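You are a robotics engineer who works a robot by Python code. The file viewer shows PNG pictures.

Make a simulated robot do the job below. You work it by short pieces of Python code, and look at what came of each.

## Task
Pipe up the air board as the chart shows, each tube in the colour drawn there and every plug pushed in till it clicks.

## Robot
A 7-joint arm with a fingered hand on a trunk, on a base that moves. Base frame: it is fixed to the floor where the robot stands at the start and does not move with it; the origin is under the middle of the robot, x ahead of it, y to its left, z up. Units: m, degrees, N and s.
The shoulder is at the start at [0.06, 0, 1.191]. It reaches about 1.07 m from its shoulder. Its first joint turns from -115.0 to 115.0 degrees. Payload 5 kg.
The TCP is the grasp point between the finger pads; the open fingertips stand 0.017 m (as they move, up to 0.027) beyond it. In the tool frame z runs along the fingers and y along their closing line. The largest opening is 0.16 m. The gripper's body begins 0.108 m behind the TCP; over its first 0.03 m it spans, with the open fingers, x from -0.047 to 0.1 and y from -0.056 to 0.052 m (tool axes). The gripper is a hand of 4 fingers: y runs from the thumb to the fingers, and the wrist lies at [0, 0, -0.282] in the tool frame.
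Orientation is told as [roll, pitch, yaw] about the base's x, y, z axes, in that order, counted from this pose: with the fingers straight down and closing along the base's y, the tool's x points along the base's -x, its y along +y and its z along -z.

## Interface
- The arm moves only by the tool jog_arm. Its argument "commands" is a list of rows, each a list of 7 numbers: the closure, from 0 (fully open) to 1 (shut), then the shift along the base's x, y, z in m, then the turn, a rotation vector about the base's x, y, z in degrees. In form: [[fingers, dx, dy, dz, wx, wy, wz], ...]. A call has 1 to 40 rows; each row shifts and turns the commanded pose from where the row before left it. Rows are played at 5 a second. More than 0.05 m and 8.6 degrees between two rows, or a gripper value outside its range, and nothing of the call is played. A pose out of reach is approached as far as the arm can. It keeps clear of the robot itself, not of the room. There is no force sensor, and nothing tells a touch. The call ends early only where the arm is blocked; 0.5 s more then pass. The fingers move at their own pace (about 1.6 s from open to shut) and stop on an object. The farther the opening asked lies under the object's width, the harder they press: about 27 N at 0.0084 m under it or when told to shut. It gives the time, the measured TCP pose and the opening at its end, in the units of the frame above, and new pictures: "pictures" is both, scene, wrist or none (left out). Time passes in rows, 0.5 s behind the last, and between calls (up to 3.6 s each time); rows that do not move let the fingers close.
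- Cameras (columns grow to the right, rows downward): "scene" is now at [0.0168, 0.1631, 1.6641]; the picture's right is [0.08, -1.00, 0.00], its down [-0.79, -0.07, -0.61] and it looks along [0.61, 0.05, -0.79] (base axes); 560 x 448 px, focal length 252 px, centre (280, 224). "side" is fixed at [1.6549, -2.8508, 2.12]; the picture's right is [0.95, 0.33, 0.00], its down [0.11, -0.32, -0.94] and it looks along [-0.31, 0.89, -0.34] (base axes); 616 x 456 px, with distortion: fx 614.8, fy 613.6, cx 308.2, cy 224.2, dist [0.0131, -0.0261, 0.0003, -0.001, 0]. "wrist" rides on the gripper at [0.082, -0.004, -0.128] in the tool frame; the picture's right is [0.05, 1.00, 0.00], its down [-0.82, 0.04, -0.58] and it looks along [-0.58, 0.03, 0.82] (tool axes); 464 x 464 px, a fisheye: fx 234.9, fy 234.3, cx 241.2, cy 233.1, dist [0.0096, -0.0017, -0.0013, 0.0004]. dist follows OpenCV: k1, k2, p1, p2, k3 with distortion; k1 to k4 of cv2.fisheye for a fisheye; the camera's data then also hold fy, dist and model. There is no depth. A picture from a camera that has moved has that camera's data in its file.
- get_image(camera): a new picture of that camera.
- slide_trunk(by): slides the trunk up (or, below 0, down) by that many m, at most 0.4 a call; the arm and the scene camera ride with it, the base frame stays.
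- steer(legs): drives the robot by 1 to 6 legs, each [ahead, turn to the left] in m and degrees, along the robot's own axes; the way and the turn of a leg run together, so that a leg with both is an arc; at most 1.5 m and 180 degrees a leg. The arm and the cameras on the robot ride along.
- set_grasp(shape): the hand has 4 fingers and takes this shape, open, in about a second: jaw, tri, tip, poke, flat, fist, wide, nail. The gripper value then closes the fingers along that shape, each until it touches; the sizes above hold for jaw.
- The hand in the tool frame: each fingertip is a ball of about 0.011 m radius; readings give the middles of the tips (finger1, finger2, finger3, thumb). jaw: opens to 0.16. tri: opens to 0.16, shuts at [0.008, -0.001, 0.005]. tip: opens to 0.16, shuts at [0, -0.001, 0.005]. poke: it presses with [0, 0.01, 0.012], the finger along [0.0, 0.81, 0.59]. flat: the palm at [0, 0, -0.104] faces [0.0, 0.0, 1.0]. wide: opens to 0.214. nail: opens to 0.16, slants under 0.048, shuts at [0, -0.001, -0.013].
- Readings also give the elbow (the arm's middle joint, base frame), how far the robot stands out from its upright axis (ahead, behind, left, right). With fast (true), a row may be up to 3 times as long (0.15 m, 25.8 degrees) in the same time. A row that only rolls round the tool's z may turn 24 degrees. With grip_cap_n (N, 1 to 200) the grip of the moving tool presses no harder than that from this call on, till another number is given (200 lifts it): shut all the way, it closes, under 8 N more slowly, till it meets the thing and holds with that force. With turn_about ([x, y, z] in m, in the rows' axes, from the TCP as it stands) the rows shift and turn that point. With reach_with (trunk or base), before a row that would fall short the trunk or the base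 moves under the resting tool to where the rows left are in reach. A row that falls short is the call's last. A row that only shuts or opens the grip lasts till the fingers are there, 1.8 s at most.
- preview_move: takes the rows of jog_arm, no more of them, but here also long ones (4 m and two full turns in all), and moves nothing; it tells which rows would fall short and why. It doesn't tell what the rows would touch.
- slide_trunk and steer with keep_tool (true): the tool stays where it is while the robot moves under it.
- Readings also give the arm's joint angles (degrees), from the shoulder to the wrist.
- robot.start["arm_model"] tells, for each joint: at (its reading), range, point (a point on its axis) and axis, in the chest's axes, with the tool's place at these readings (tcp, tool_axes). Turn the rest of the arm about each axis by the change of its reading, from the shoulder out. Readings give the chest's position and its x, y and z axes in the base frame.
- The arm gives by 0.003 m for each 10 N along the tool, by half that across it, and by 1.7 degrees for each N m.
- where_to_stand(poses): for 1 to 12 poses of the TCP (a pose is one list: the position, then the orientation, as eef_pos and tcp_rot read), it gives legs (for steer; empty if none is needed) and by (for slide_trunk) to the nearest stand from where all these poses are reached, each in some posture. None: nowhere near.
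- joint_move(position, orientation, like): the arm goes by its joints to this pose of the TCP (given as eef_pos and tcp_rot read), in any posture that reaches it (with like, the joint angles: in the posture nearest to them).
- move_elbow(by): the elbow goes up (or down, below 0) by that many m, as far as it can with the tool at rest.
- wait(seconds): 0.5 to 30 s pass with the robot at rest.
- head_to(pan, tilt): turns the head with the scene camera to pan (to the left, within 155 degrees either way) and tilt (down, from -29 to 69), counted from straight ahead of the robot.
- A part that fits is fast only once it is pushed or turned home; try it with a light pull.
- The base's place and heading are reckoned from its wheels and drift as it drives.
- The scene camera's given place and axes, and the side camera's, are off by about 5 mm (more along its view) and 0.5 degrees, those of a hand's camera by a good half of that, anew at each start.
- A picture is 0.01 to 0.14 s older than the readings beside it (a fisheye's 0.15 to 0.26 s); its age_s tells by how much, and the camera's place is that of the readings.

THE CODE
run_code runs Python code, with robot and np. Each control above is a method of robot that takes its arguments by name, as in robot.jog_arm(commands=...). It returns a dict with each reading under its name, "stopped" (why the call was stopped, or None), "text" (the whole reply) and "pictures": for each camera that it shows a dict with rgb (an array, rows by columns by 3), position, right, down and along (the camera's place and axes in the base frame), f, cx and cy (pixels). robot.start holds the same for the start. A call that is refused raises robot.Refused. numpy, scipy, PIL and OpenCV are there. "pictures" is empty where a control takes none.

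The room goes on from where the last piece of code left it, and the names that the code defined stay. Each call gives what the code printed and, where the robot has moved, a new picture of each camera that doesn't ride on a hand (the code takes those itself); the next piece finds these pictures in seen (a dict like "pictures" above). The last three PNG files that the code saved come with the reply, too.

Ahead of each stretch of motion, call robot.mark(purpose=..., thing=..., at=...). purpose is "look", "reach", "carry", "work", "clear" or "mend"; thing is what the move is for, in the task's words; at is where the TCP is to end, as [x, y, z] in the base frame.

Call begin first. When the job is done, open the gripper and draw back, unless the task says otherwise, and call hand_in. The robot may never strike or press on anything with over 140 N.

Request:
begin()

```text
The code runs in /workdir/runs/start0.
clock: 0.0
eef_pos: [0.4642, -0.1572, 1.0858]
tcp_rot: [0.0, 0.0, -0.1]
opening: 0.1601
shape: jaw
fingertips: [[0.0299, 0.0903, 0.0071], [-0.0003, 0.0902, 0.007], [-0.0298, 0.0904, 0.0063], [0.0004, -0.0922, 0.0039]]
joint angles: [14.1, 8.0, -7.7, 118.4, -15.7, 62.9, -129.5]
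elbow: [0.1473, -0.0282, 1.5685]
trunk travel left (down, up): [-0.8, 0.19]
robot x, y, heading: [-0.0001, -0.0033, -0.1]
stands out: [0.53, 0.302, 0.345, 0.345]
chest position: [0.0001, 0.0001, 1.1911]
chest axes: [[1.0, 0.0, 0.0], [0.0, 1.0, 0.0], [0.0, 0.0, 1.0]]
head pan, tilt: [4.9, 52.3]
at 0 s; pictures: scene, side
```

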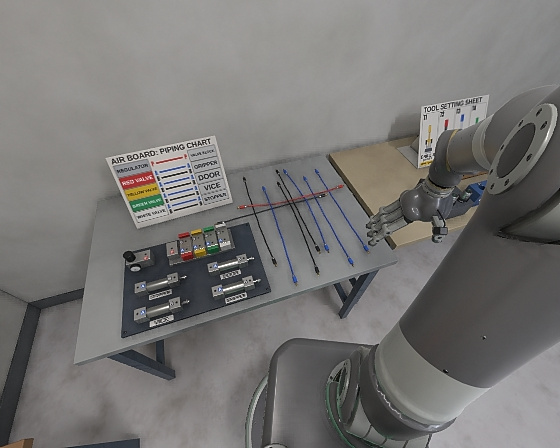

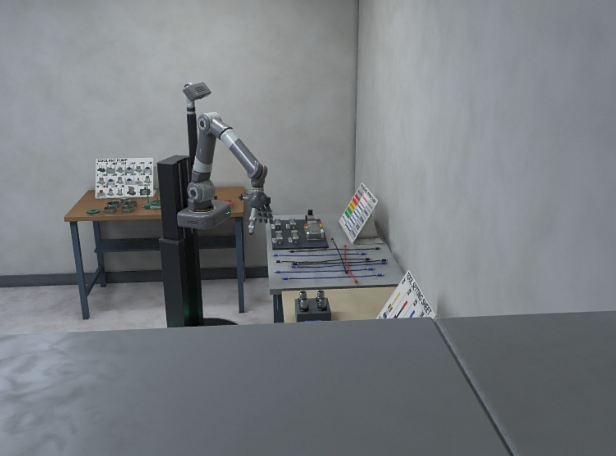

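```python
import cv2, json
from PIL import Image
print(robot.start.keys())
for k,v in robot.start.items():
    if k not in ('pictures','text'): print(k, v)
for c,p in robot.start['pictures'].items():
    print(c,{k:(v if k!='rgb' else v.shape) for k,v in p.items()})
def crop(rgb,x0,y0,x1,y1,s,name):
    im=Image.fromarray(rgb[y0:y1,x0:x1]).resize((int((x1-x0)*s),int((y1-y0)*s)),Image.BICUBIC); im.save(name)
S=robot.start['pictures']['scene']
crop(S['rgb'],95,125,245,240,7,'a.png')
crop(S['rgb'],105,210,285,350,6,'b.png')
crop(S['rgb'],225,155,385,295,7,'c.png')
```

```text
dict_keys(['stopped', 'text', 'clock', 'eef_pos', 'tcp_rot', 'opening', 'shape', 'fingertips', 'joint angles', 'elbow', 'trunk travel left (down, up)', 'robot x, y, heading', 'stands out', 'chest position', 'chest axes', 'head pan, tilt', 'pictures', 'arm_model'])
stopped None
clock 0.0
eef_pos [0.4642, -0.1572, 1.0858]
tcp_rot [0.0, 0.0, -0.1]
opening 0.1601
shape jaw
fingertips [[0.0299, 0.0903, 0.0071], [-0.0003, 0.0902, 0.007], [-0.0298, 0.0904, 0.0063], [0.0004, -0.0922, 0.0039]]
joint angles [14.1, 8.0, -7.7, 118.4, -15.7, 62.9, -129.5]
elbow [0.1473, -0.0282, 1.5685]
trunk travel left (down, up) [-0.8, 0.19]
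robot x, y, heading [-0.0001, -0.0033, -0.1]
stands out [0.53, 0.302, 0.345, 0.345]
chest position [0.0001, 0.0001, 1.1911]
chest axes [[1.0, 0.0, 0.0], [0.0, 1.0, 0.0], [0.0, 0.0, 1.0]]
head pan, tilt [4.9, 52.3]
arm_model {'at': [14.1, 8.04, -7.68, 118.35, -15.67, 62.86, -129.49], 'range': [[-112.0, 112.0], [-18.0, 155.0], [-147.0, 147.0], [2.0, 147.0], [-164.0, 164.0], [-164.0, 164.0], [-172.0, 172.0]], 'point': [[0.06, 0.0, -0.0999], [0.06, 0.0, 0.0001], [0.0757, -0.004, 0.115], [0.1488, -0.0278, 0.3777], [0.2644, -0.0747, 0.335], [0.4634, -0.1571, 0.1767], [0.4634, -0.1571, 0.1067]], 'axis': [[0.0, 0.0, -1.0], [0.2436, 0.9699, 0.0], [0.1356, -0.0341, 0.9902], [0.3698, 0.9289, -0.0187], [0.7445, -0.3083, -0.5922], [0.5507, 0.6683, -0.5002], [0.0, -0.0001, -1.0]], 'slides': [False, False, False, False, False, False, False], 'tcp': [0.4634, -0.1571, -0.105], 'tool_axes': [[-1.0, 0.0, 0.0], [0.0, 1.0, -0.0001], [0.0, -0.0001, -1.0]]}
scene {'position': array([0.0168, 0.1631, 1.6641]), 'right': array([ 0.0846, -0.9964,  0.    ]), 'down': array([-0.7879, -0.0669, -0.6121]), 'along': array([ 0.6099,  0.0518, -0.7908]), 'f': 251.7, 'cx': 280.0, 'cy': 224.0, 'age_s': 0.03, 'rgb': (448, 560, 3)}
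wrist {'position': array([ 0.3815, -0.1593,  1.2146]), 'right': array([-5.100e-02,  9.987e-01,  2.000e-04]), 'down': array([0.8154, 0.0414, 0.5773]), 'along': array([ 0.5766,  0.0296, -0.8165]), 'f': 234.9, 'cx': 241.2, 'cy': 233.1, 'fy': 234.3, 'dist': array([ 0.0096, -0.0017, -0.0013,  0.0004]), 'model': 'fisheye', 'age_s': 0.196, 'rgb': (464, 464, 3)}
side {'position': array([ 1.6549, -2.8508,  2.12  ]), 'right': array([0.9454, 0.3259, 0.    ]), 'down': array([ 0.1096, -0.3178, -0.9418]), 'along': array([-0.3069,  0.8904, -0.3361]), 'f': 614.8, 'cx': 308.2, 'cy': 224.2, 'fy': 613.6, 'dist': array([ 0.0131, -0.0261,  0.0003, -0.001 ,  0.    ]), 'model': 'radial', 'age_s': 0.051, 'rgb': (456, 616, 3)}
at 0 s; pictures: a.png, b.png, c.png
```

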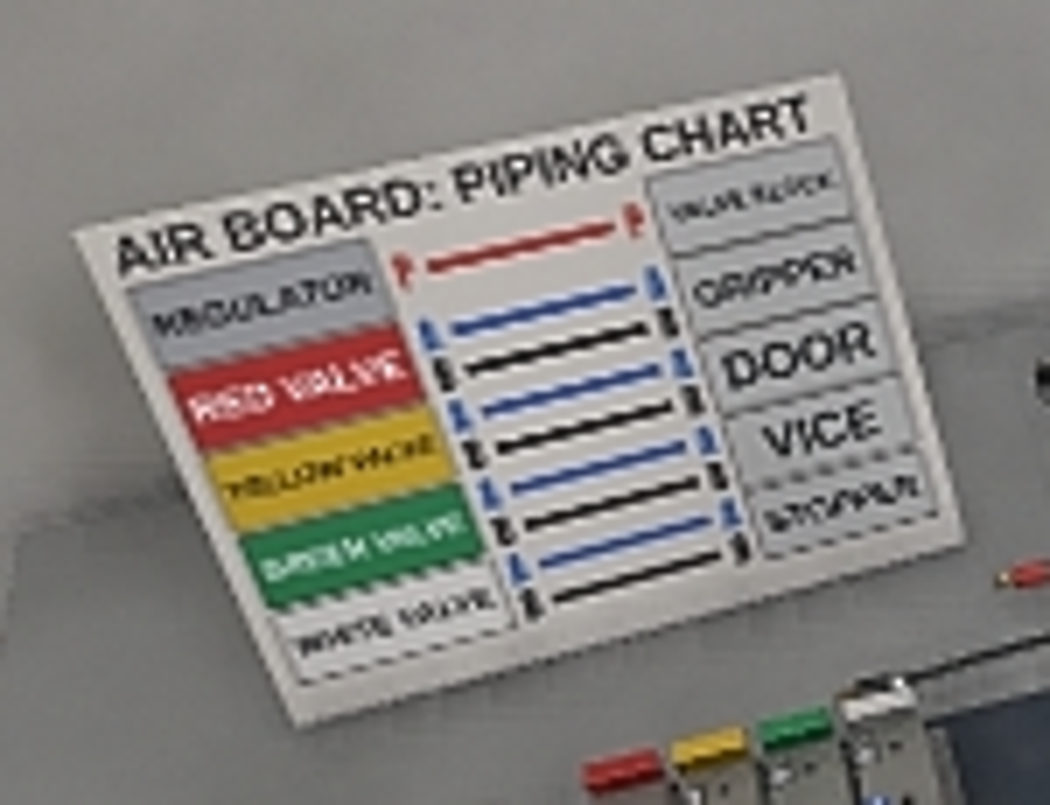

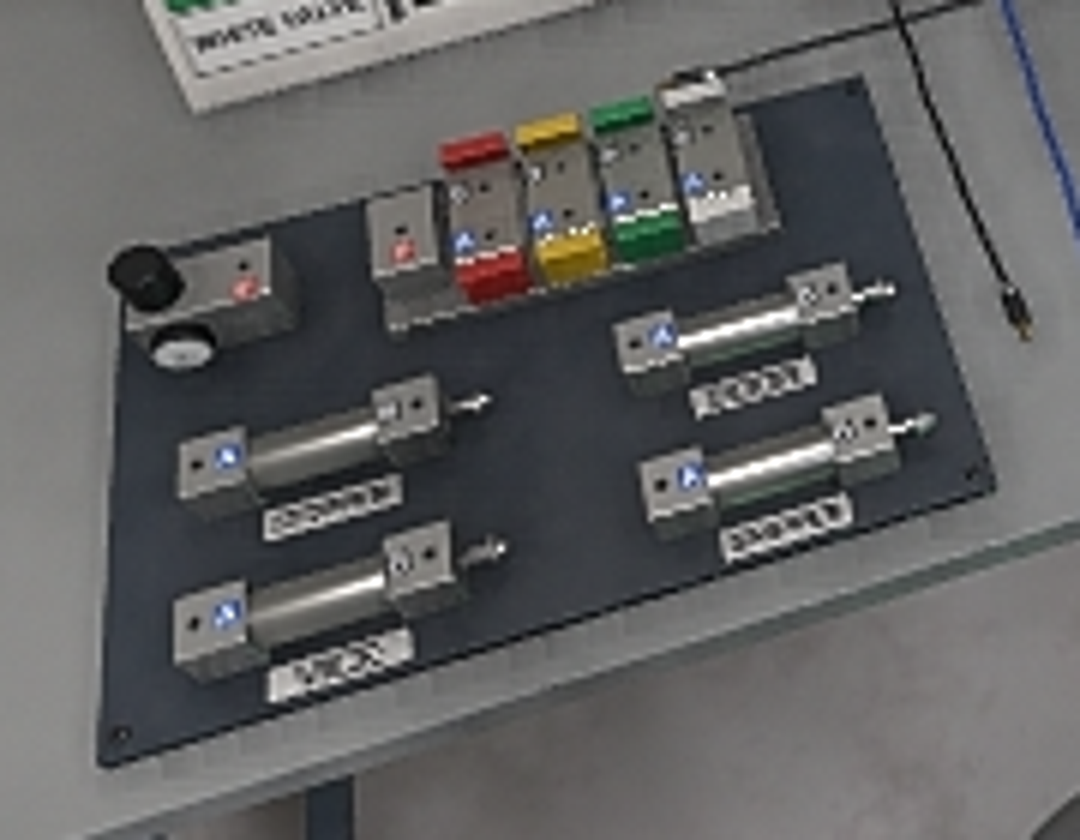

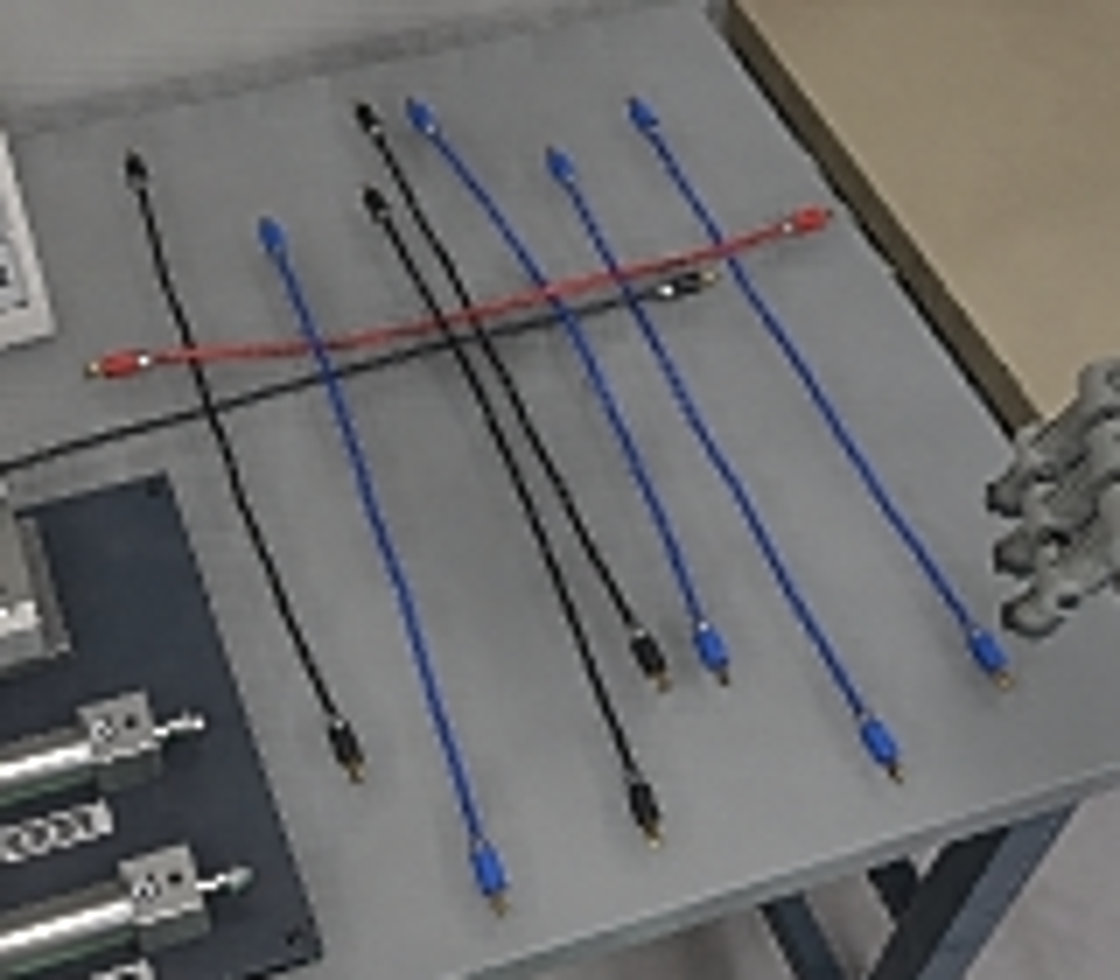

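```python
W=robot.start['pictures']['wrist']; D=robot.start['pictures']['side']
crop(W['rgb'],0,0,464,464,2.2,'a.png')
crop(D['rgb'],230,160,430,330,6,'b.png')
crop(S['rgb'],0,0,560,448,2.2,'c.png')
r=robot.get_image(camera='wrist'); print(r.keys(), r['text'])
```

```text
dict_keys(['stopped', 'text', 'taken', 'pictures']) taken
at 0 s; pictures: a.png, b.png, c.png
```

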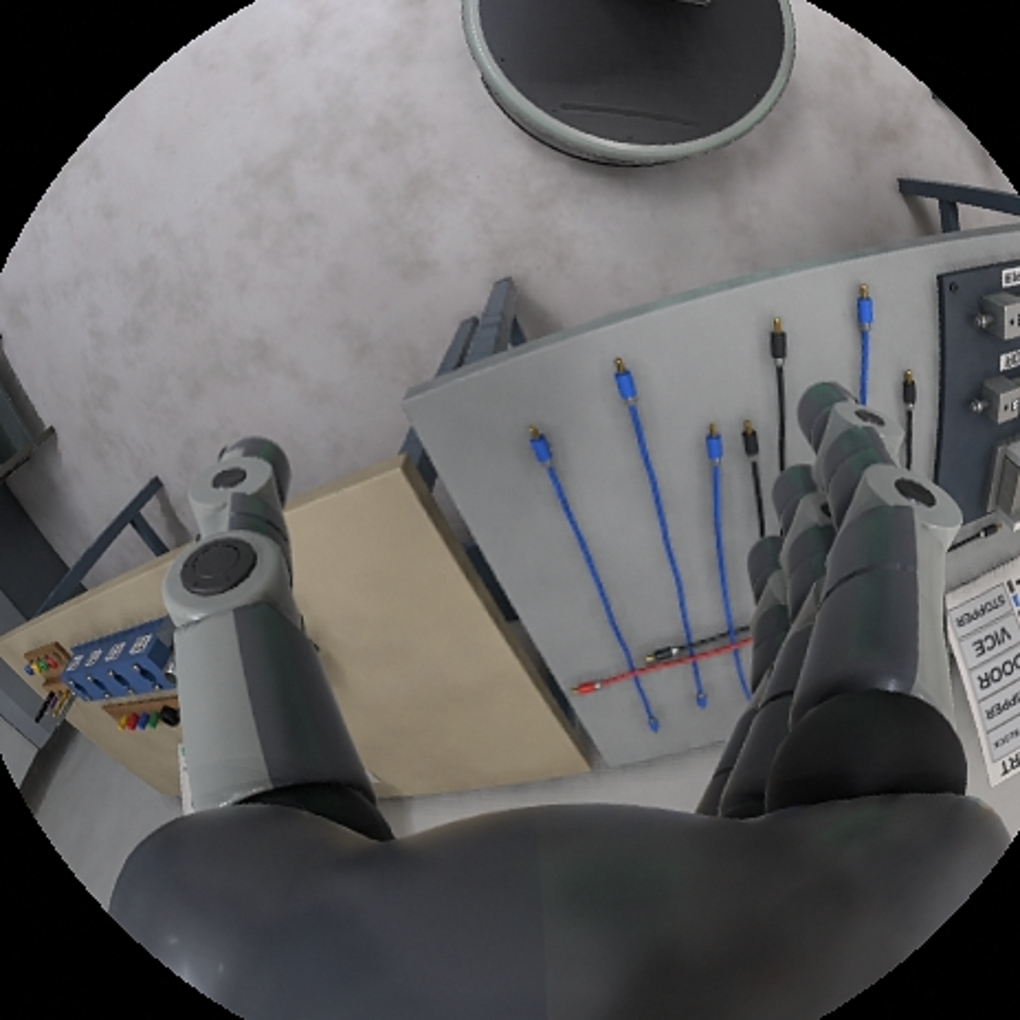

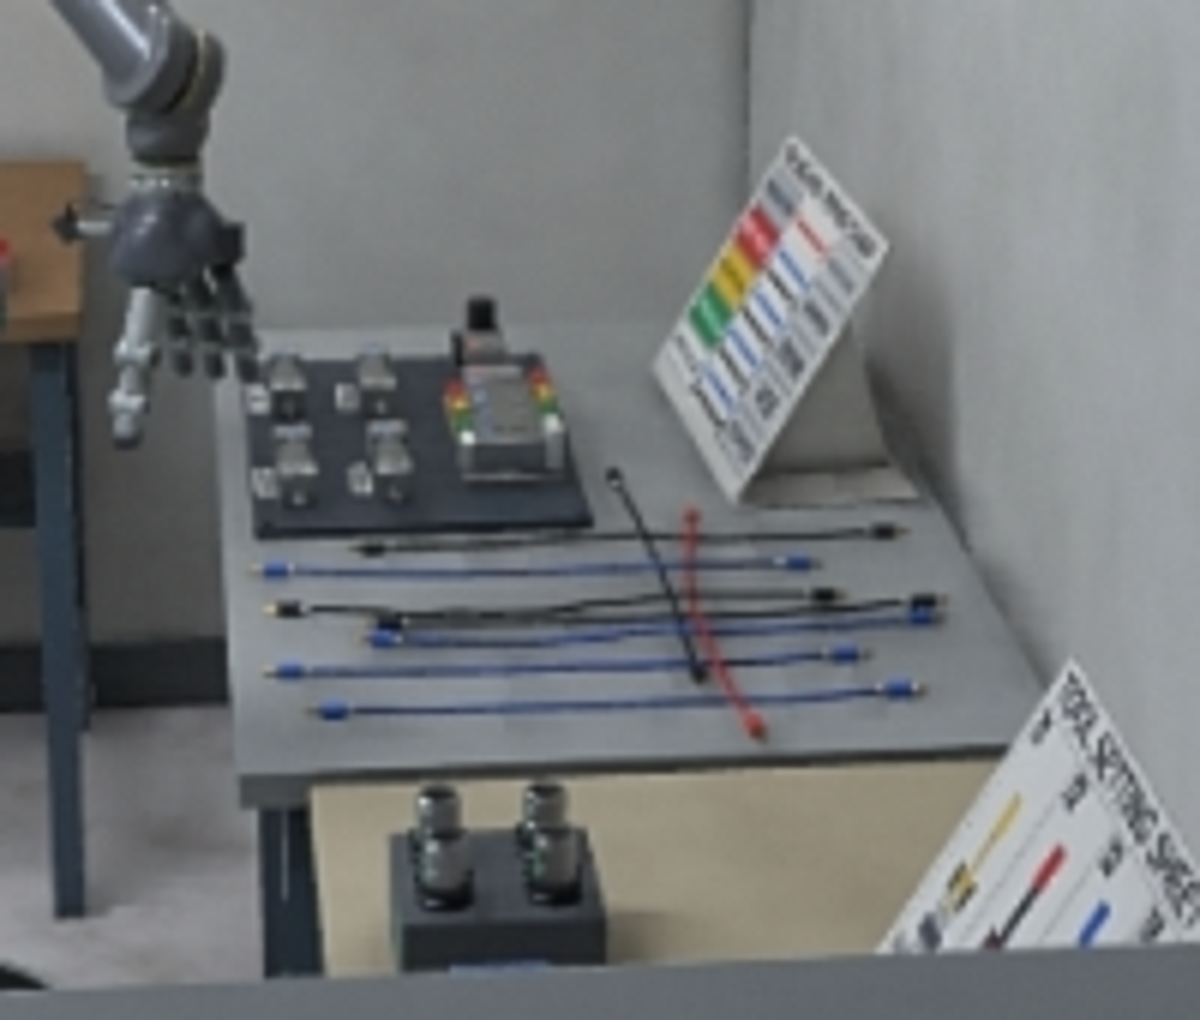

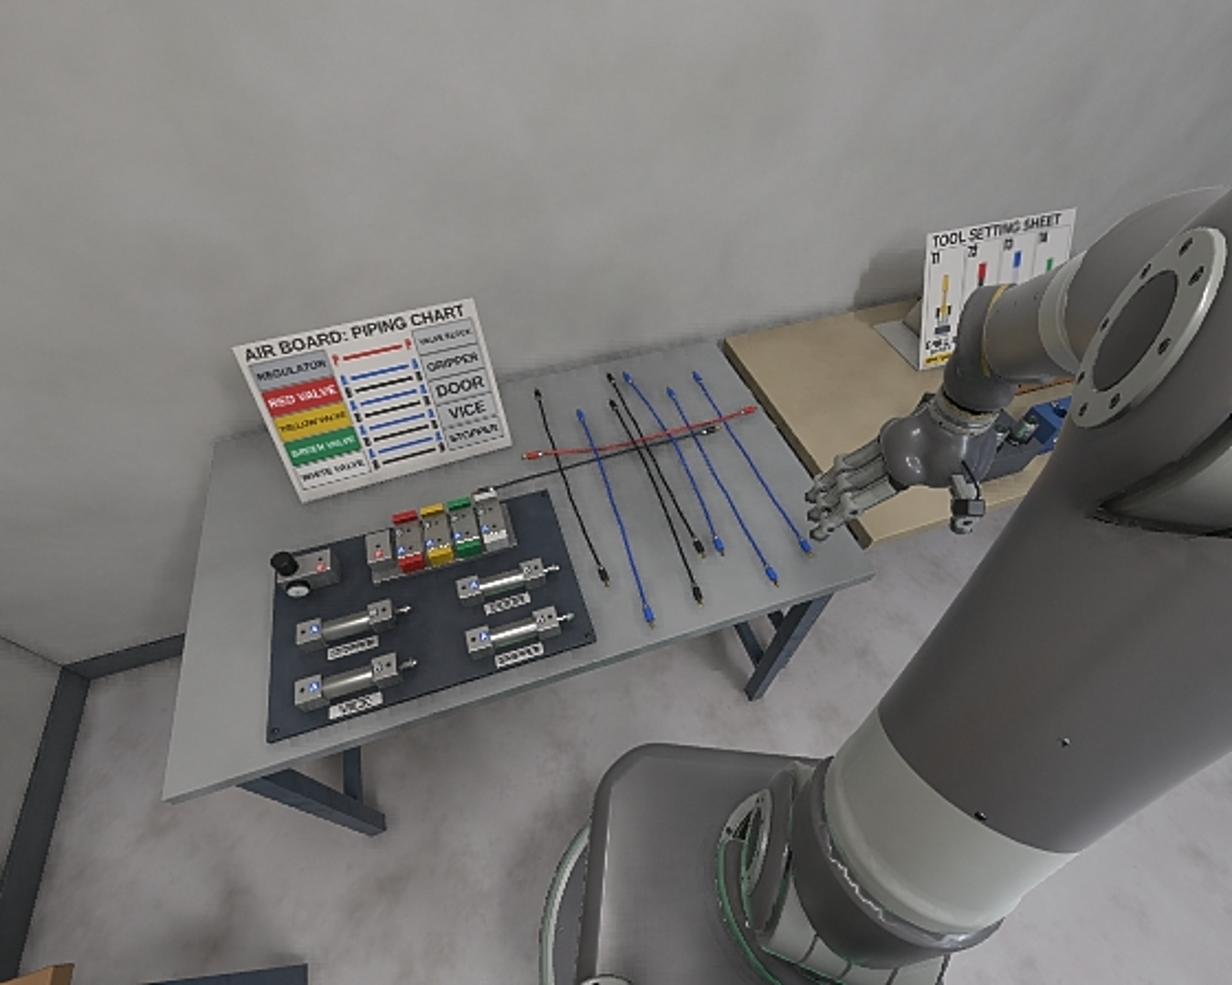

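```python
from scipy.spatial.transform import Rotation as Rot
from scipy.optimize import least_squares
from PIL import ImageDraw
def camR(p):
    M=np.array([p['right'],p['down'],p['along']],float)
    u,s,vt=np.linalg.svd(M); return u@vt
def ray(p,u,v):
    f=p['f']; fy=p.get('fy',f); m=p.get('model')
    x=(u-p['cx'])/f; y=(v-p['cy'])/fy
    if m=='fisheye':
        k=p['dist']; td=np.hypot(x,y); t=td
        for i in range(10): t=td/(1+k[0]*t**2+k[1]*t**4+k[2]*t**6+k[3]*t**8)
        d=np.array([x/max(td,1e-9)*np.sin(t),y/max(td,1e-9)*np.sin(t),np.cos(t)])
    elif m=='radial':
        q=cv2.undistortPoints(np.array([[[u,v]]],float),np.array([[f,0,p['cx']],[0,fy,p['cy']],[0,0,1]]),np.array(p['dist']))[0,0]
        d=np.array([q[0],q[1],1])
    else: d=np.array([x,y,1.])
    d=camR(p).T@d; return d/np.linalg.norm(d)
def proj(p,X):
    X=np.asarray(X,float); c=(X-p['position'])@camR(p).T
    f=p['f']; fy=p.get('fy',f); m=p.get('model')
    if m=='fisheye':
        k=p['dist']; r=np.hypot(c[...,0],c[...,1]); t=np.arctan2(r,c[...,2]); td=t*(1+k[0]*t**2+k[1]*t**4+k[2]*t**6+k[3]*t**8)
        x=c[...,0]/np.maximum(r,1e-12)*td; y=c[...,1]/np.maximum(r,1e-12)*td
    else:
        x=c[...,0]/c[...,2]; y=c[...,1]/c[...,2]
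        if m=='radial':
            k=p['dist']; r2=x*x+y*y; g=1+k[0]*r2+k[1]*r2*r2+k[4]*r2**3
            x,y=x*g+2*k[2]*x*y+k[3]*(r2+2*x*x), y*g+k[2]*(r2+2*y*y)+2*k[3]*x*y
    return np.stack([p['cx']+f*x,p['cy']+fy*y],-1)
def onz(p,u,v,z):
    d=ray(p,u,v); return p['position']+d*(z-p['position'][2])/d[2]
def tri(obs):
    A=np.zeros((3,3)); b=np.zeros(3)
    for p,u,v in obs:
        d=ray(p,u,v); M=np.eye(3)-np.outer(d,d); A+=M; b+=M@p['position']
    X=np.linalg.solve(A,b)
    X=least_squares(lambda X:np.concatenate([proj(p,X)-[u,v] for p,u,v in obs]),X).x
    return X,[np.round(proj(p,X)-[u,v],1) for p,u,v in obs]
np.set_printoptions(precision=4,suppress=True,linewidth=150)
cS=lambda x,y:(S,225+x/7-.5,155+y/7-.5)
cW=lambda x,y:(W,x/2.2-.5,y/2.2-.5)
cD=lambda x,y:(D,230+x/6-.5,160+y/6-.5)
pts={'b4n':[cS(988,652),cW(541,449),cD(333,711)],
'b3n':[cS(880,742),cW(625,385),cD(290,671)],
'b2n':[cS(711,650),cW(714,446),cD(382,638)],
'k3n':[cS(649,656),cW(752,444),cD(388,621)],
'k2n':[cS(645,805),cW(779,343),cD(288,609)],
'b1n':[cS(488,870),cW(865,310),cD(275,570)],
'k1n':[cS(345,743),cW(909,390),cD(372,548)],
'rR':[cS(808,219),cW(588,688),cD(756,727)],
'kR':[cS(684,285),cW(662,655),cD(698,672)],
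'b4f':[cS(643,115),cW(653,722),cD(900,689)],
'b3f':[cS(560,166),cW(701,700),cD(845,654)],
}
for k,o in pts.items(): print(k,*tri(o), tri(o[:2])[0])
```

```text
b4n [ 0.6035 -0.14    0.7911] [array([ 0.1, -1.1]), array([-0.3, -1.3]), array([ 1.8, -0.8])] [ 0.6065 -0.1395  0.788 ]
b3n [ 0.5361 -0.0704  0.7904] [array([-0.3, -0.8]), array([-0.5, -1.1]), array([ 1.8, -0.9])] [ 0.5369 -0.0699  0.7911]
b2n [0.5878 0.0234 0.7939] [array([-0.2, -0.8]), array([-0.5, -1.2]), array([ 1.7, -1.4])] [0.5878 0.0237 0.7963]
k3n [0.5804 0.0606 0.7965] [array([-0.4, -1.2]), array([-0.7, -1.4]), array([ 1.8, -1.7])] [0.5798 0.0604 0.8004]
k2n [0.4801 0.0639 0.7935] [array([-0.7, -0. ]), array([-0.8, -0.7]), array([ 1.6, -1.7])] [0.4794 0.0627 0.7992]
b1n [0.433  0.147  0.7944] [array([-0.5,  0.2]), array([-0.8, -0.5]), array([ 1.4, -1.8])] [0.4327 0.1457 0.799 ]
k1n [0.5011 0.2296 0.7965] [array([-0.2,  0.4]), array([-0.8, -0.6]), array([ 1.6, -2.2])] [0.5008 0.2285 0.8008]
rR [ 0.9544 -0.0554  0.7982] [array([ 0.1, -1. ]), array([-0.6, -1.9]), array([ 1.3, -1.9])] [ 0.944  -0.0549  0.8097]
kR [0.8793 0.0316 0.8015] [array([ 0.5, -1.1]), array([-0.3, -1.8]), array([ 1.4, -1.8])] [0.8787 0.0324 0.805 ]
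b4f [1.052  0.0592 0.7969] [array([ 0.3, -0.2]), array([-0.4, -1.2]), array([ 0.9, -1.5])] [1.0494 0.0598 0.8016]
b3f [0.9901 0.1185 0.7991] [array([ 0.5, -0.5]), array([-0.4, -1.6]), array([ 1.2, -1.9])] [0.9895 0.1195 0.8031]
at 0 s; pictures: none, as the robot has not moved
```

```python
def avg(cam,n=6):
    ps=[robot.get_image(camera=cam)['pictures'][cam] for i in range(n)]
    p=dict(ps[-1]); p['rgb']=np.mean([q['rgb'].astype(np.float32) for q in ps],0).round().astype(np.uint8); return p
def topdown(p,z,xr,yr,res,name=None,grid=0.05,ang=0):
    xs=np.arange(xr[1],xr[0],-res); ys=np.arange(yr[1],yr[0],-res)
    X,Y=np.meshgrid(xs,ys,indexing='ij')
    c,s=np.cos(np.radians(ang)),np.sin(np.radians(ang))
    P=np.stack([c*X-s*Y,s*X+c*Y,np.full_like(X,z)],-1)
    uv=proj(p,P).astype(np.float32)
    im=cv2.remap(p['rgb'],uv[...,0],uv[...,1],cv2.INTER_CUBIC)
    I=Image.fromarray(im); d=ImageDraw.Draw(I,'RGBA')
    if grid:
        for x in np.arange(np.ceil(xr[0]/grid)*grid,xr[1],grid):
            r=(xr[1]-x)/res; d.line([(0,r),(I.width,r)],fill=(255,255,0,60)); d.text((2,r),'%.3f'%x,fill=(255,255,0,255))
        for y in np.arange(np.ceil(yr[0]/grid)*grid,yr[1],grid):
            q=(yr[1]-y)/res; d.line([(q,0),(q,I.height)],fill=(255,255,0,60)); d.text((q+1,2),'%.3f'%y,fill=(255,255,0,255))
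    if name: I.save(name)
    return I
import time
t=time.time(); S0=avg('scene'); print(time.time()-t)
W0=avg('wrist'); D0=avg('side')
topdown(S0,0.79,(0.1,1.2),(-0.3,1.1),0.001,'a.png',0.1)
crop(S0['rgb'],105,210,285,350,6,'b.png')
crop(S0['rgb'],95,125,245,240,7,'c.png')
```

```text
3.973816394805908
at 0 s; pictures: a.png, b.png, c.png
```

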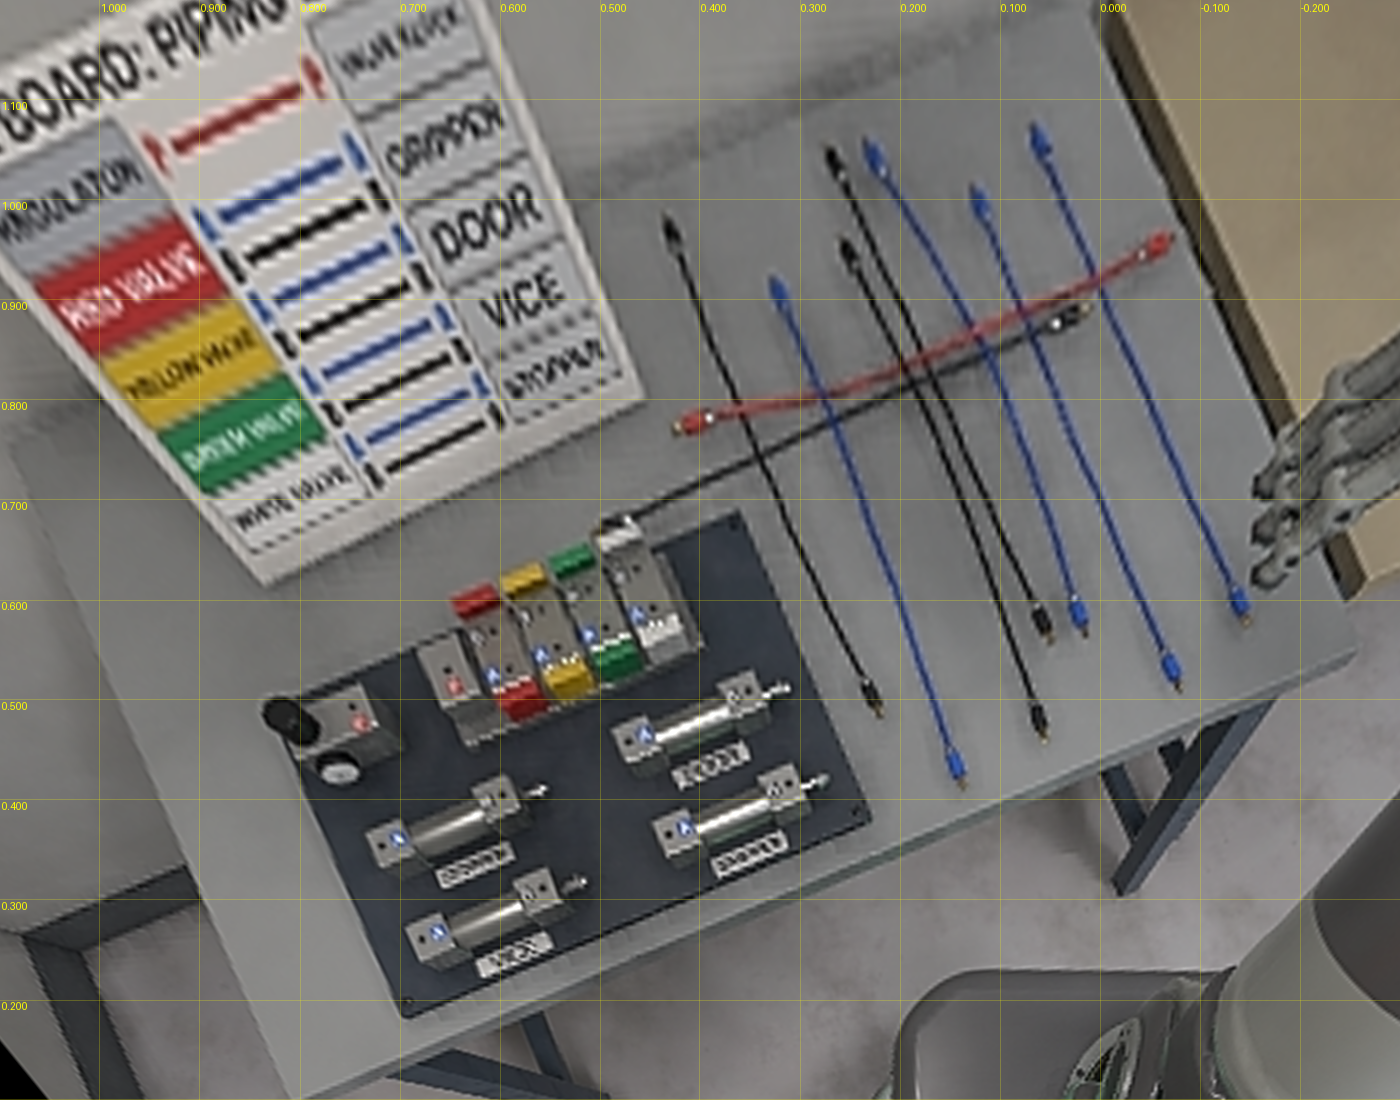

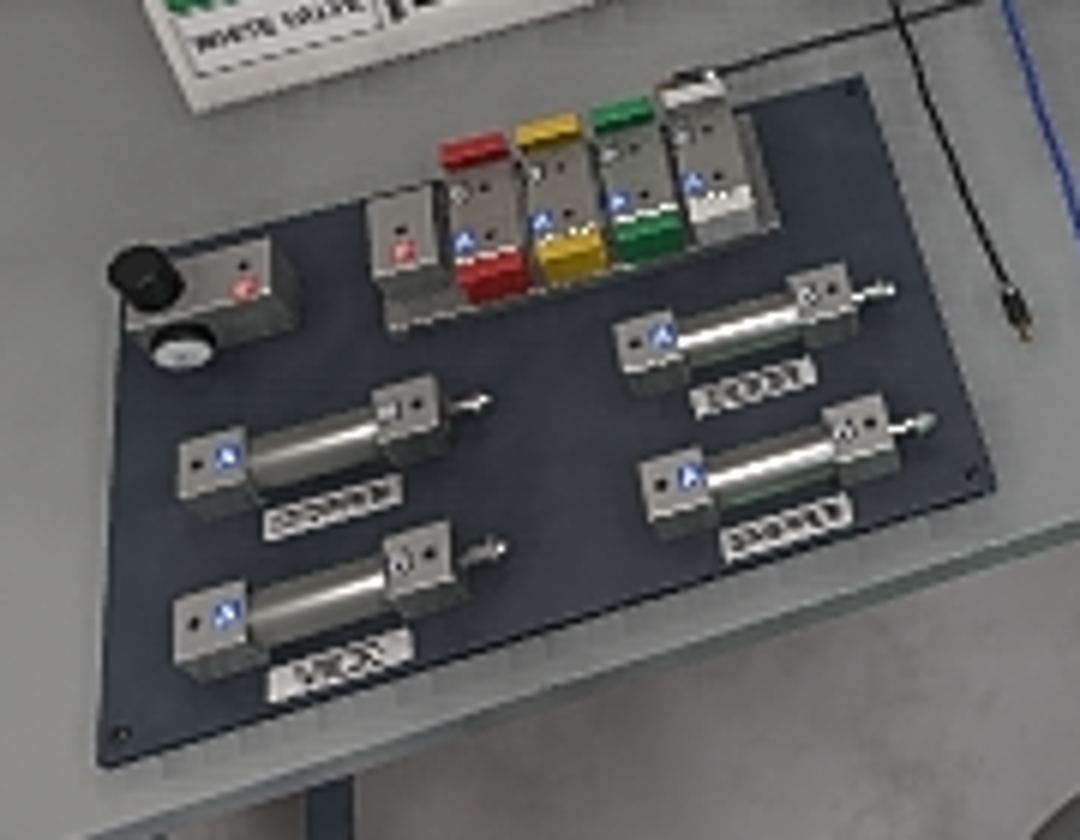

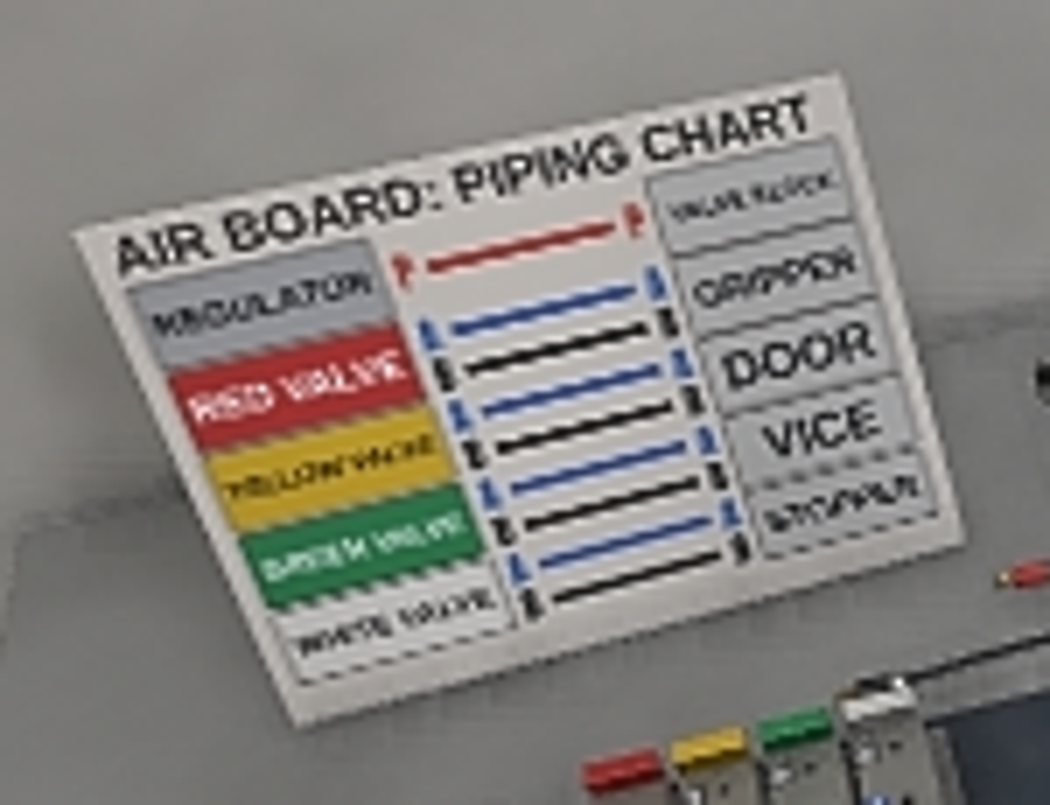

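```python
crop(W0['rgb'],270,110,464,300,6,'a.png')
crop(D0['rgb'],262,200,342,255,14,'b.png')
crop(D0['rgb'],232,165,292,240,14,'c.png')
```

```text
at 0 s; pictures: a.png, b.png, c.png
```

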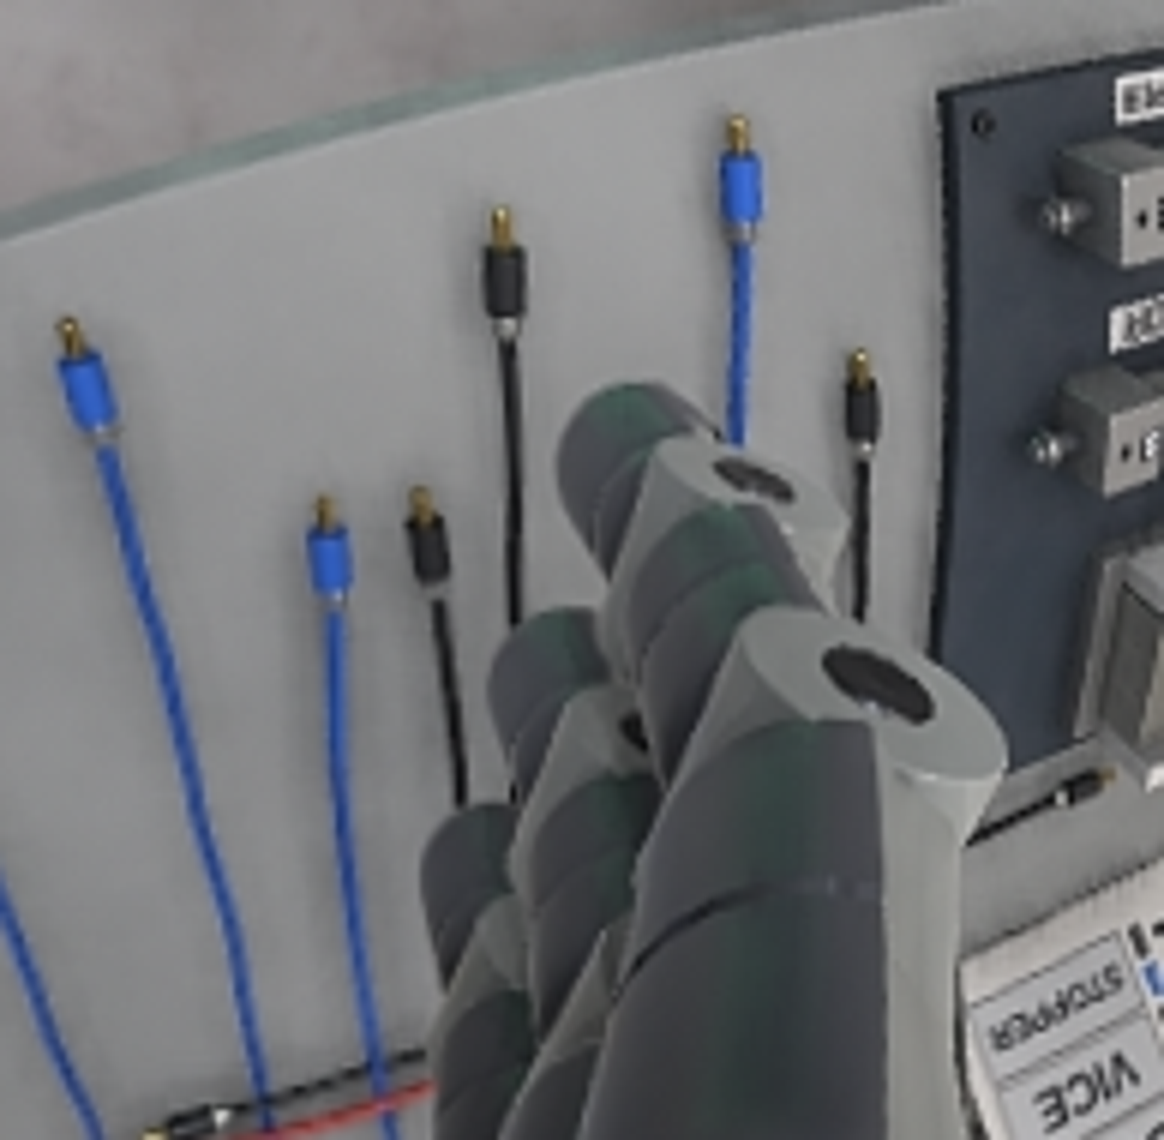

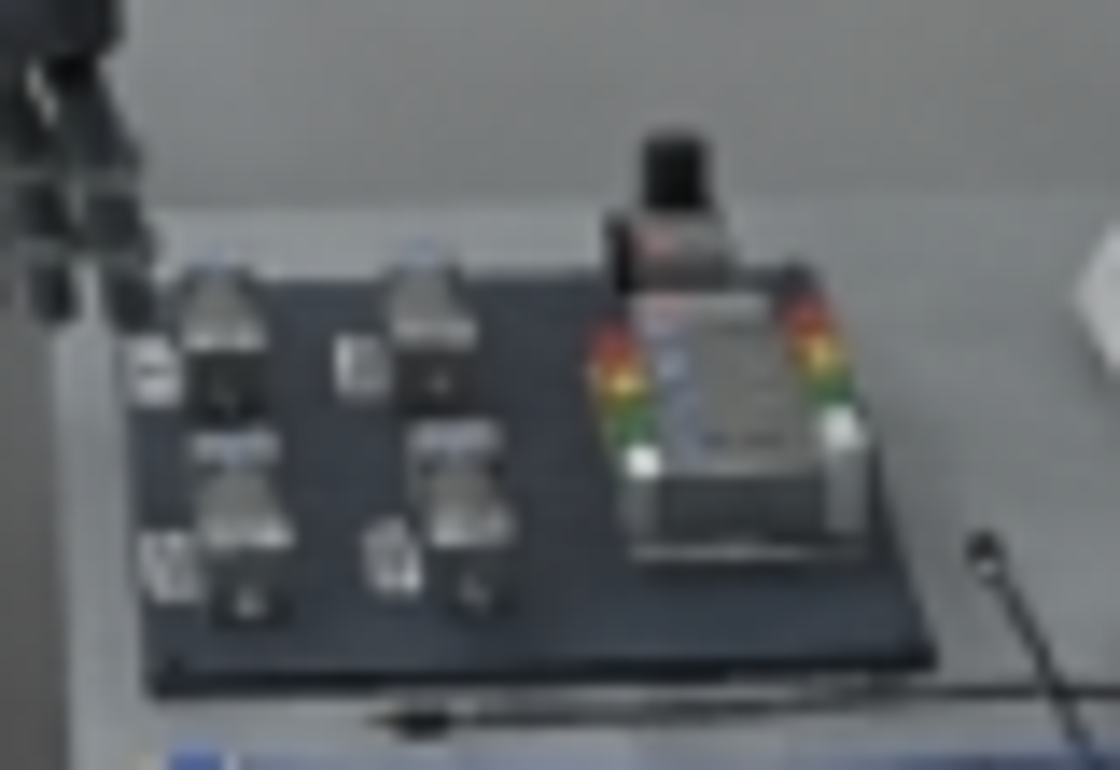

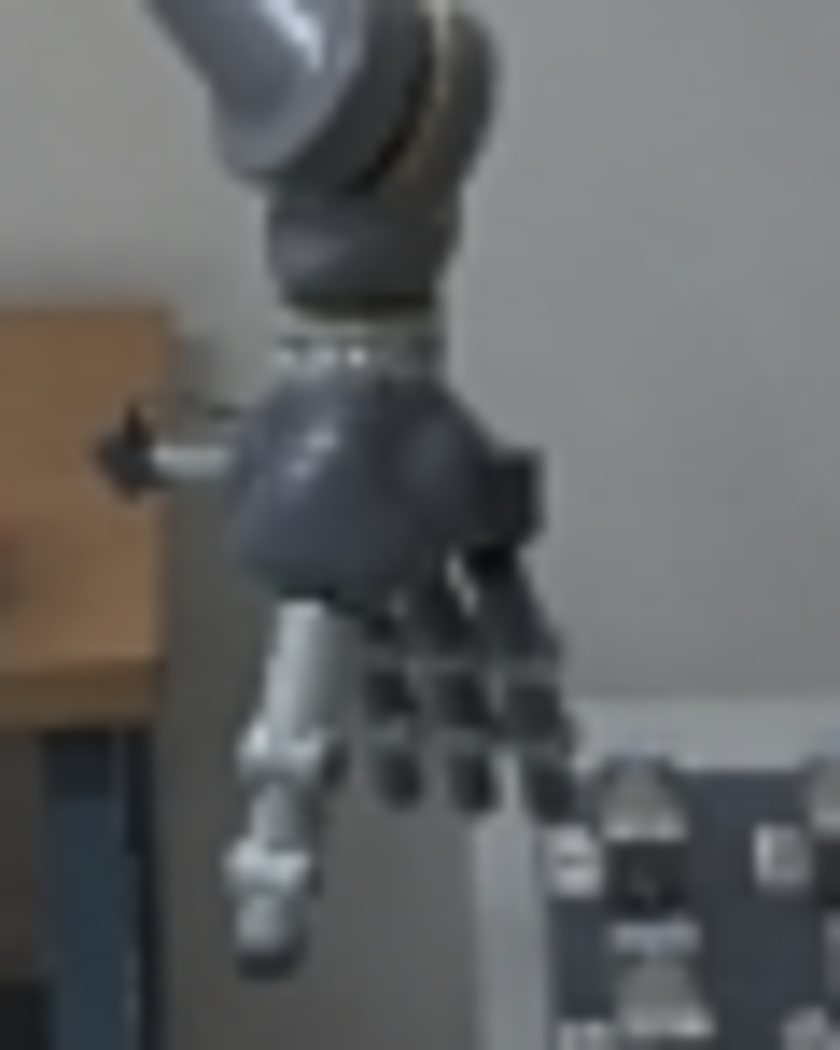

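```python
robot.mark(purpose='reach',thing='red tube plug',at=[0.78,0.405,0.80])
r=robot.set_grasp(shape='tip'); print(r['text'])
W1=avg('wrist',3); crop(W1['rgb'],0,0,464,464,2.2,'a.png')
D1=avg('side',4); crop(D1['rgb'],225,165,295,245,12,'b.png')
```

```text
clock: 0.9
eef_pos: [0.4642, -0.1572, 1.0859]
tcp_rot: [0.0, 0.0, -0.1]
opening: 0.1601
shape: tip
fingertips: [[0.0293, 0.1237, -0.0141], [-0.0003, 0.0902, 0.007], [-0.0295, 0.1226, -0.0143], [0.0006, -0.0929, 0.0043]]
joint angles: [14.1, 8.0, -7.7, 118.3, -15.7, 62.9, -129.5]
elbow: [0.1473, -0.0282, 1.5685]
trunk travel left (down, up): [-0.8, 0.19]
robot x, y, heading: [-0.0001, -0.0033, -0.1]
stands out: [0.53, 0.302, 0.345, 0.345]
chest position: [0.0002, 0.0001, 1.1911]
chest axes: [[1.0, 0.0, 0.0], [0.0, 1.0, 0.0], [0.0, 0.0, 1.0]]
head pan, tilt: [4.9, 52.3]
at 1 s; pictures: scene, side, a.png, b.png
```

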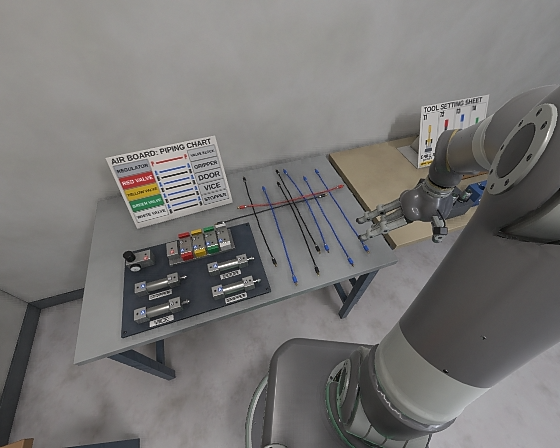

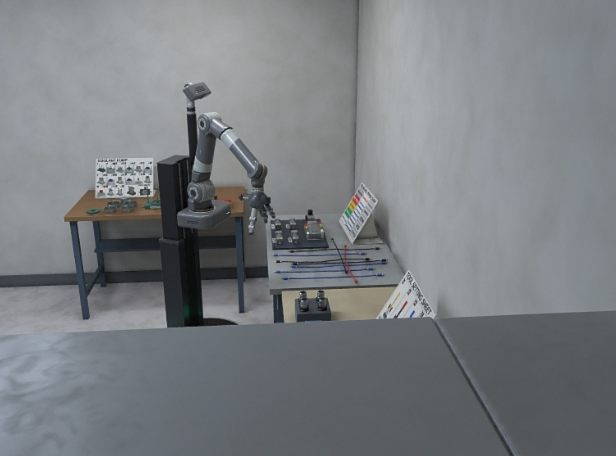

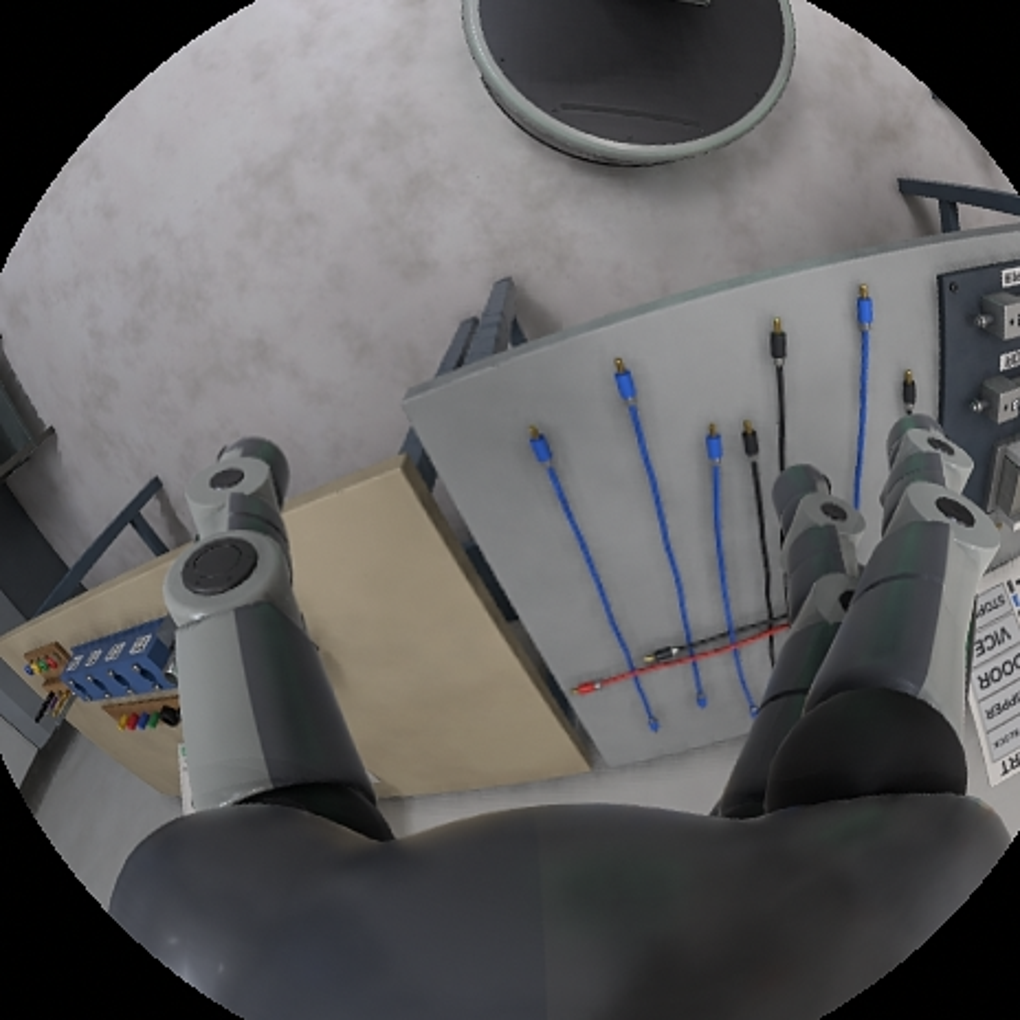

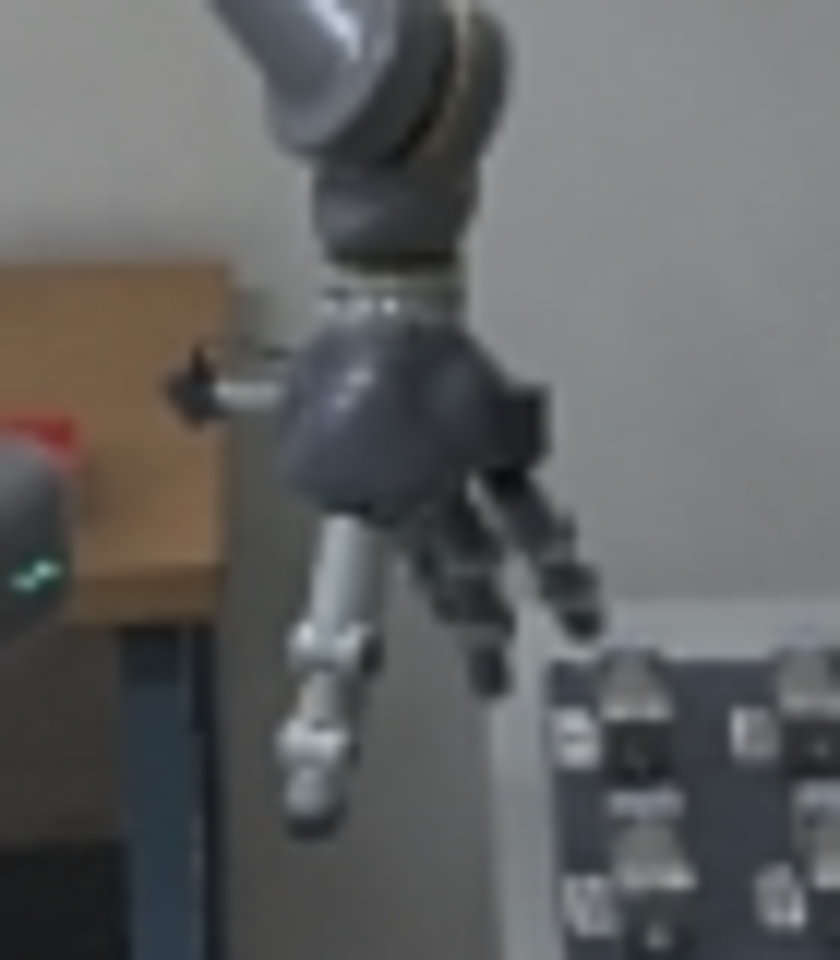

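```python
ANG=23.0
def Rz(d): return Rot.from_euler('z',d,degrees=True).as_matrix()
RT=Rz(ANG)
def T2B(p): return np.asarray(p,float)@RT.T
def B2T(p): return np.asarray(p,float)@RT
bS=lambda x,y:(S0,105+x/6-.5,210+y/6-.5)
bD=lambda x,y:(D0,262+x/14-.5,200+y/14-.5)
bW=lambda x,y:(W0,270+x/6-.5,110+y/6-.5)
pts={'plateFR':[bS(997,482),bD(150,682),bW(940,90)],
'plateBR':[bS(864,74),bD(935,650)],
'plateFL':[bS(100,762),bD(125,283)],
'gripB':[bS(870,423),bW(1143,219),bD(247,535)],
'doorB':[bS(833,289),bW(1127,452),bD(470,530)],
'screwFR':[bS(972,472),bW(985,122)],
'rodG':[bS(925,423),bW(1055,217),bD(250,602)],
'rodD':[bS(885,290),bW(1045,448),bD(477,592)],
'whiteB':[bS(708,129),bD(765,440)],
'whiteA':[bS(718,176),bD(715,441)],
'capWf':[bS(720,197),bD(642,460)],
'capWb':[bS(690,85),bD(840,428)],
'knob':[bS(138,270),bD(675,140)],
'regP':[bS(244,266),bD(685,240)],
}
for k,o in pts.items():
    X,e=tri(o); print(k,X,B2T(X),e)
```

```text
plateFR [0.379  0.2281 0.7951] [0.438  0.0619 0.7951] [array([-0.1,  1. ]), array([ 1.1, -1.8]), array([-0.6,  0.2])]
plateBR [0.6813 0.356  0.7956] [0.7662 0.0615 0.7956] [array([0.5, 1.1]), array([ 1.2, -1. ])]
plateFL [0.1819 0.6943 0.7908] [0.4387 0.568  0.7908] [array([0.4, 0.9]), array([ 1.8, -1. ])]
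gripB [0.3934 0.3046 0.8409] [0.4811 0.1267 0.8409] [array([-0.4,  0. ]), array([-1.1, -0.6]), array([ 1.2, -2.7])]
doorB [0.4809 0.3415 0.8418] [0.576  0.1264 0.8418] [array([-0.3, -0.1]), array([-1.2, -0.9]), array([ 1.3, -2.9])]
screwFR [0.383  0.2431 0.8088] [0.4475 0.0741 0.8088] [array([-0.1, -0.2]), array([-0. , -0.1])]
rodG [0.406  0.2757 0.8219] [0.4814 0.0951 0.8219] [array([-0.6, -0.3]), array([-1.2, -0.8]), array([ 1.2, -2.6])]
rodD [0.4933 0.3125 0.8233] [0.5762 0.0949 0.8233] [array([-0.4, -0.1]), array([-1.1, -0.8]), array([ 1.2, -2.5])]
whiteB [0.5823 0.4384 0.8517] [0.7073 0.1761 0.8517] [array([0.6, 1.4]), array([ 1.7, -1.4])]
whiteA [0.5551 0.4287 0.8445] [0.6785 0.1777 0.8445] [array([0.2, 0.4]), array([ 0.5, -0.4])]
capWf [0.5345 0.4209 0.8436] [0.6565 0.1786 0.8436] [array([0.7, 1.5]), array([ 2. , -1.5])]
capWb [0.6122 0.4561 0.8569] [0.7417 0.1806 0.8569] [array([0.7, 1.7]), array([ 2. , -1.8])]
knob [0.435  0.7499 0.8751] [0.6934 0.5203 0.8751] [array([0.5, 1.1]), array([ 1.6, -1.5])]
regP [0.4579 0.7062 0.845 ] [0.6974 0.4712 0.845 ] [array([0.6, 1.5]), array([ 2. , -1.8])]
at 1 s; pictures: none, as the robot has not moved
```

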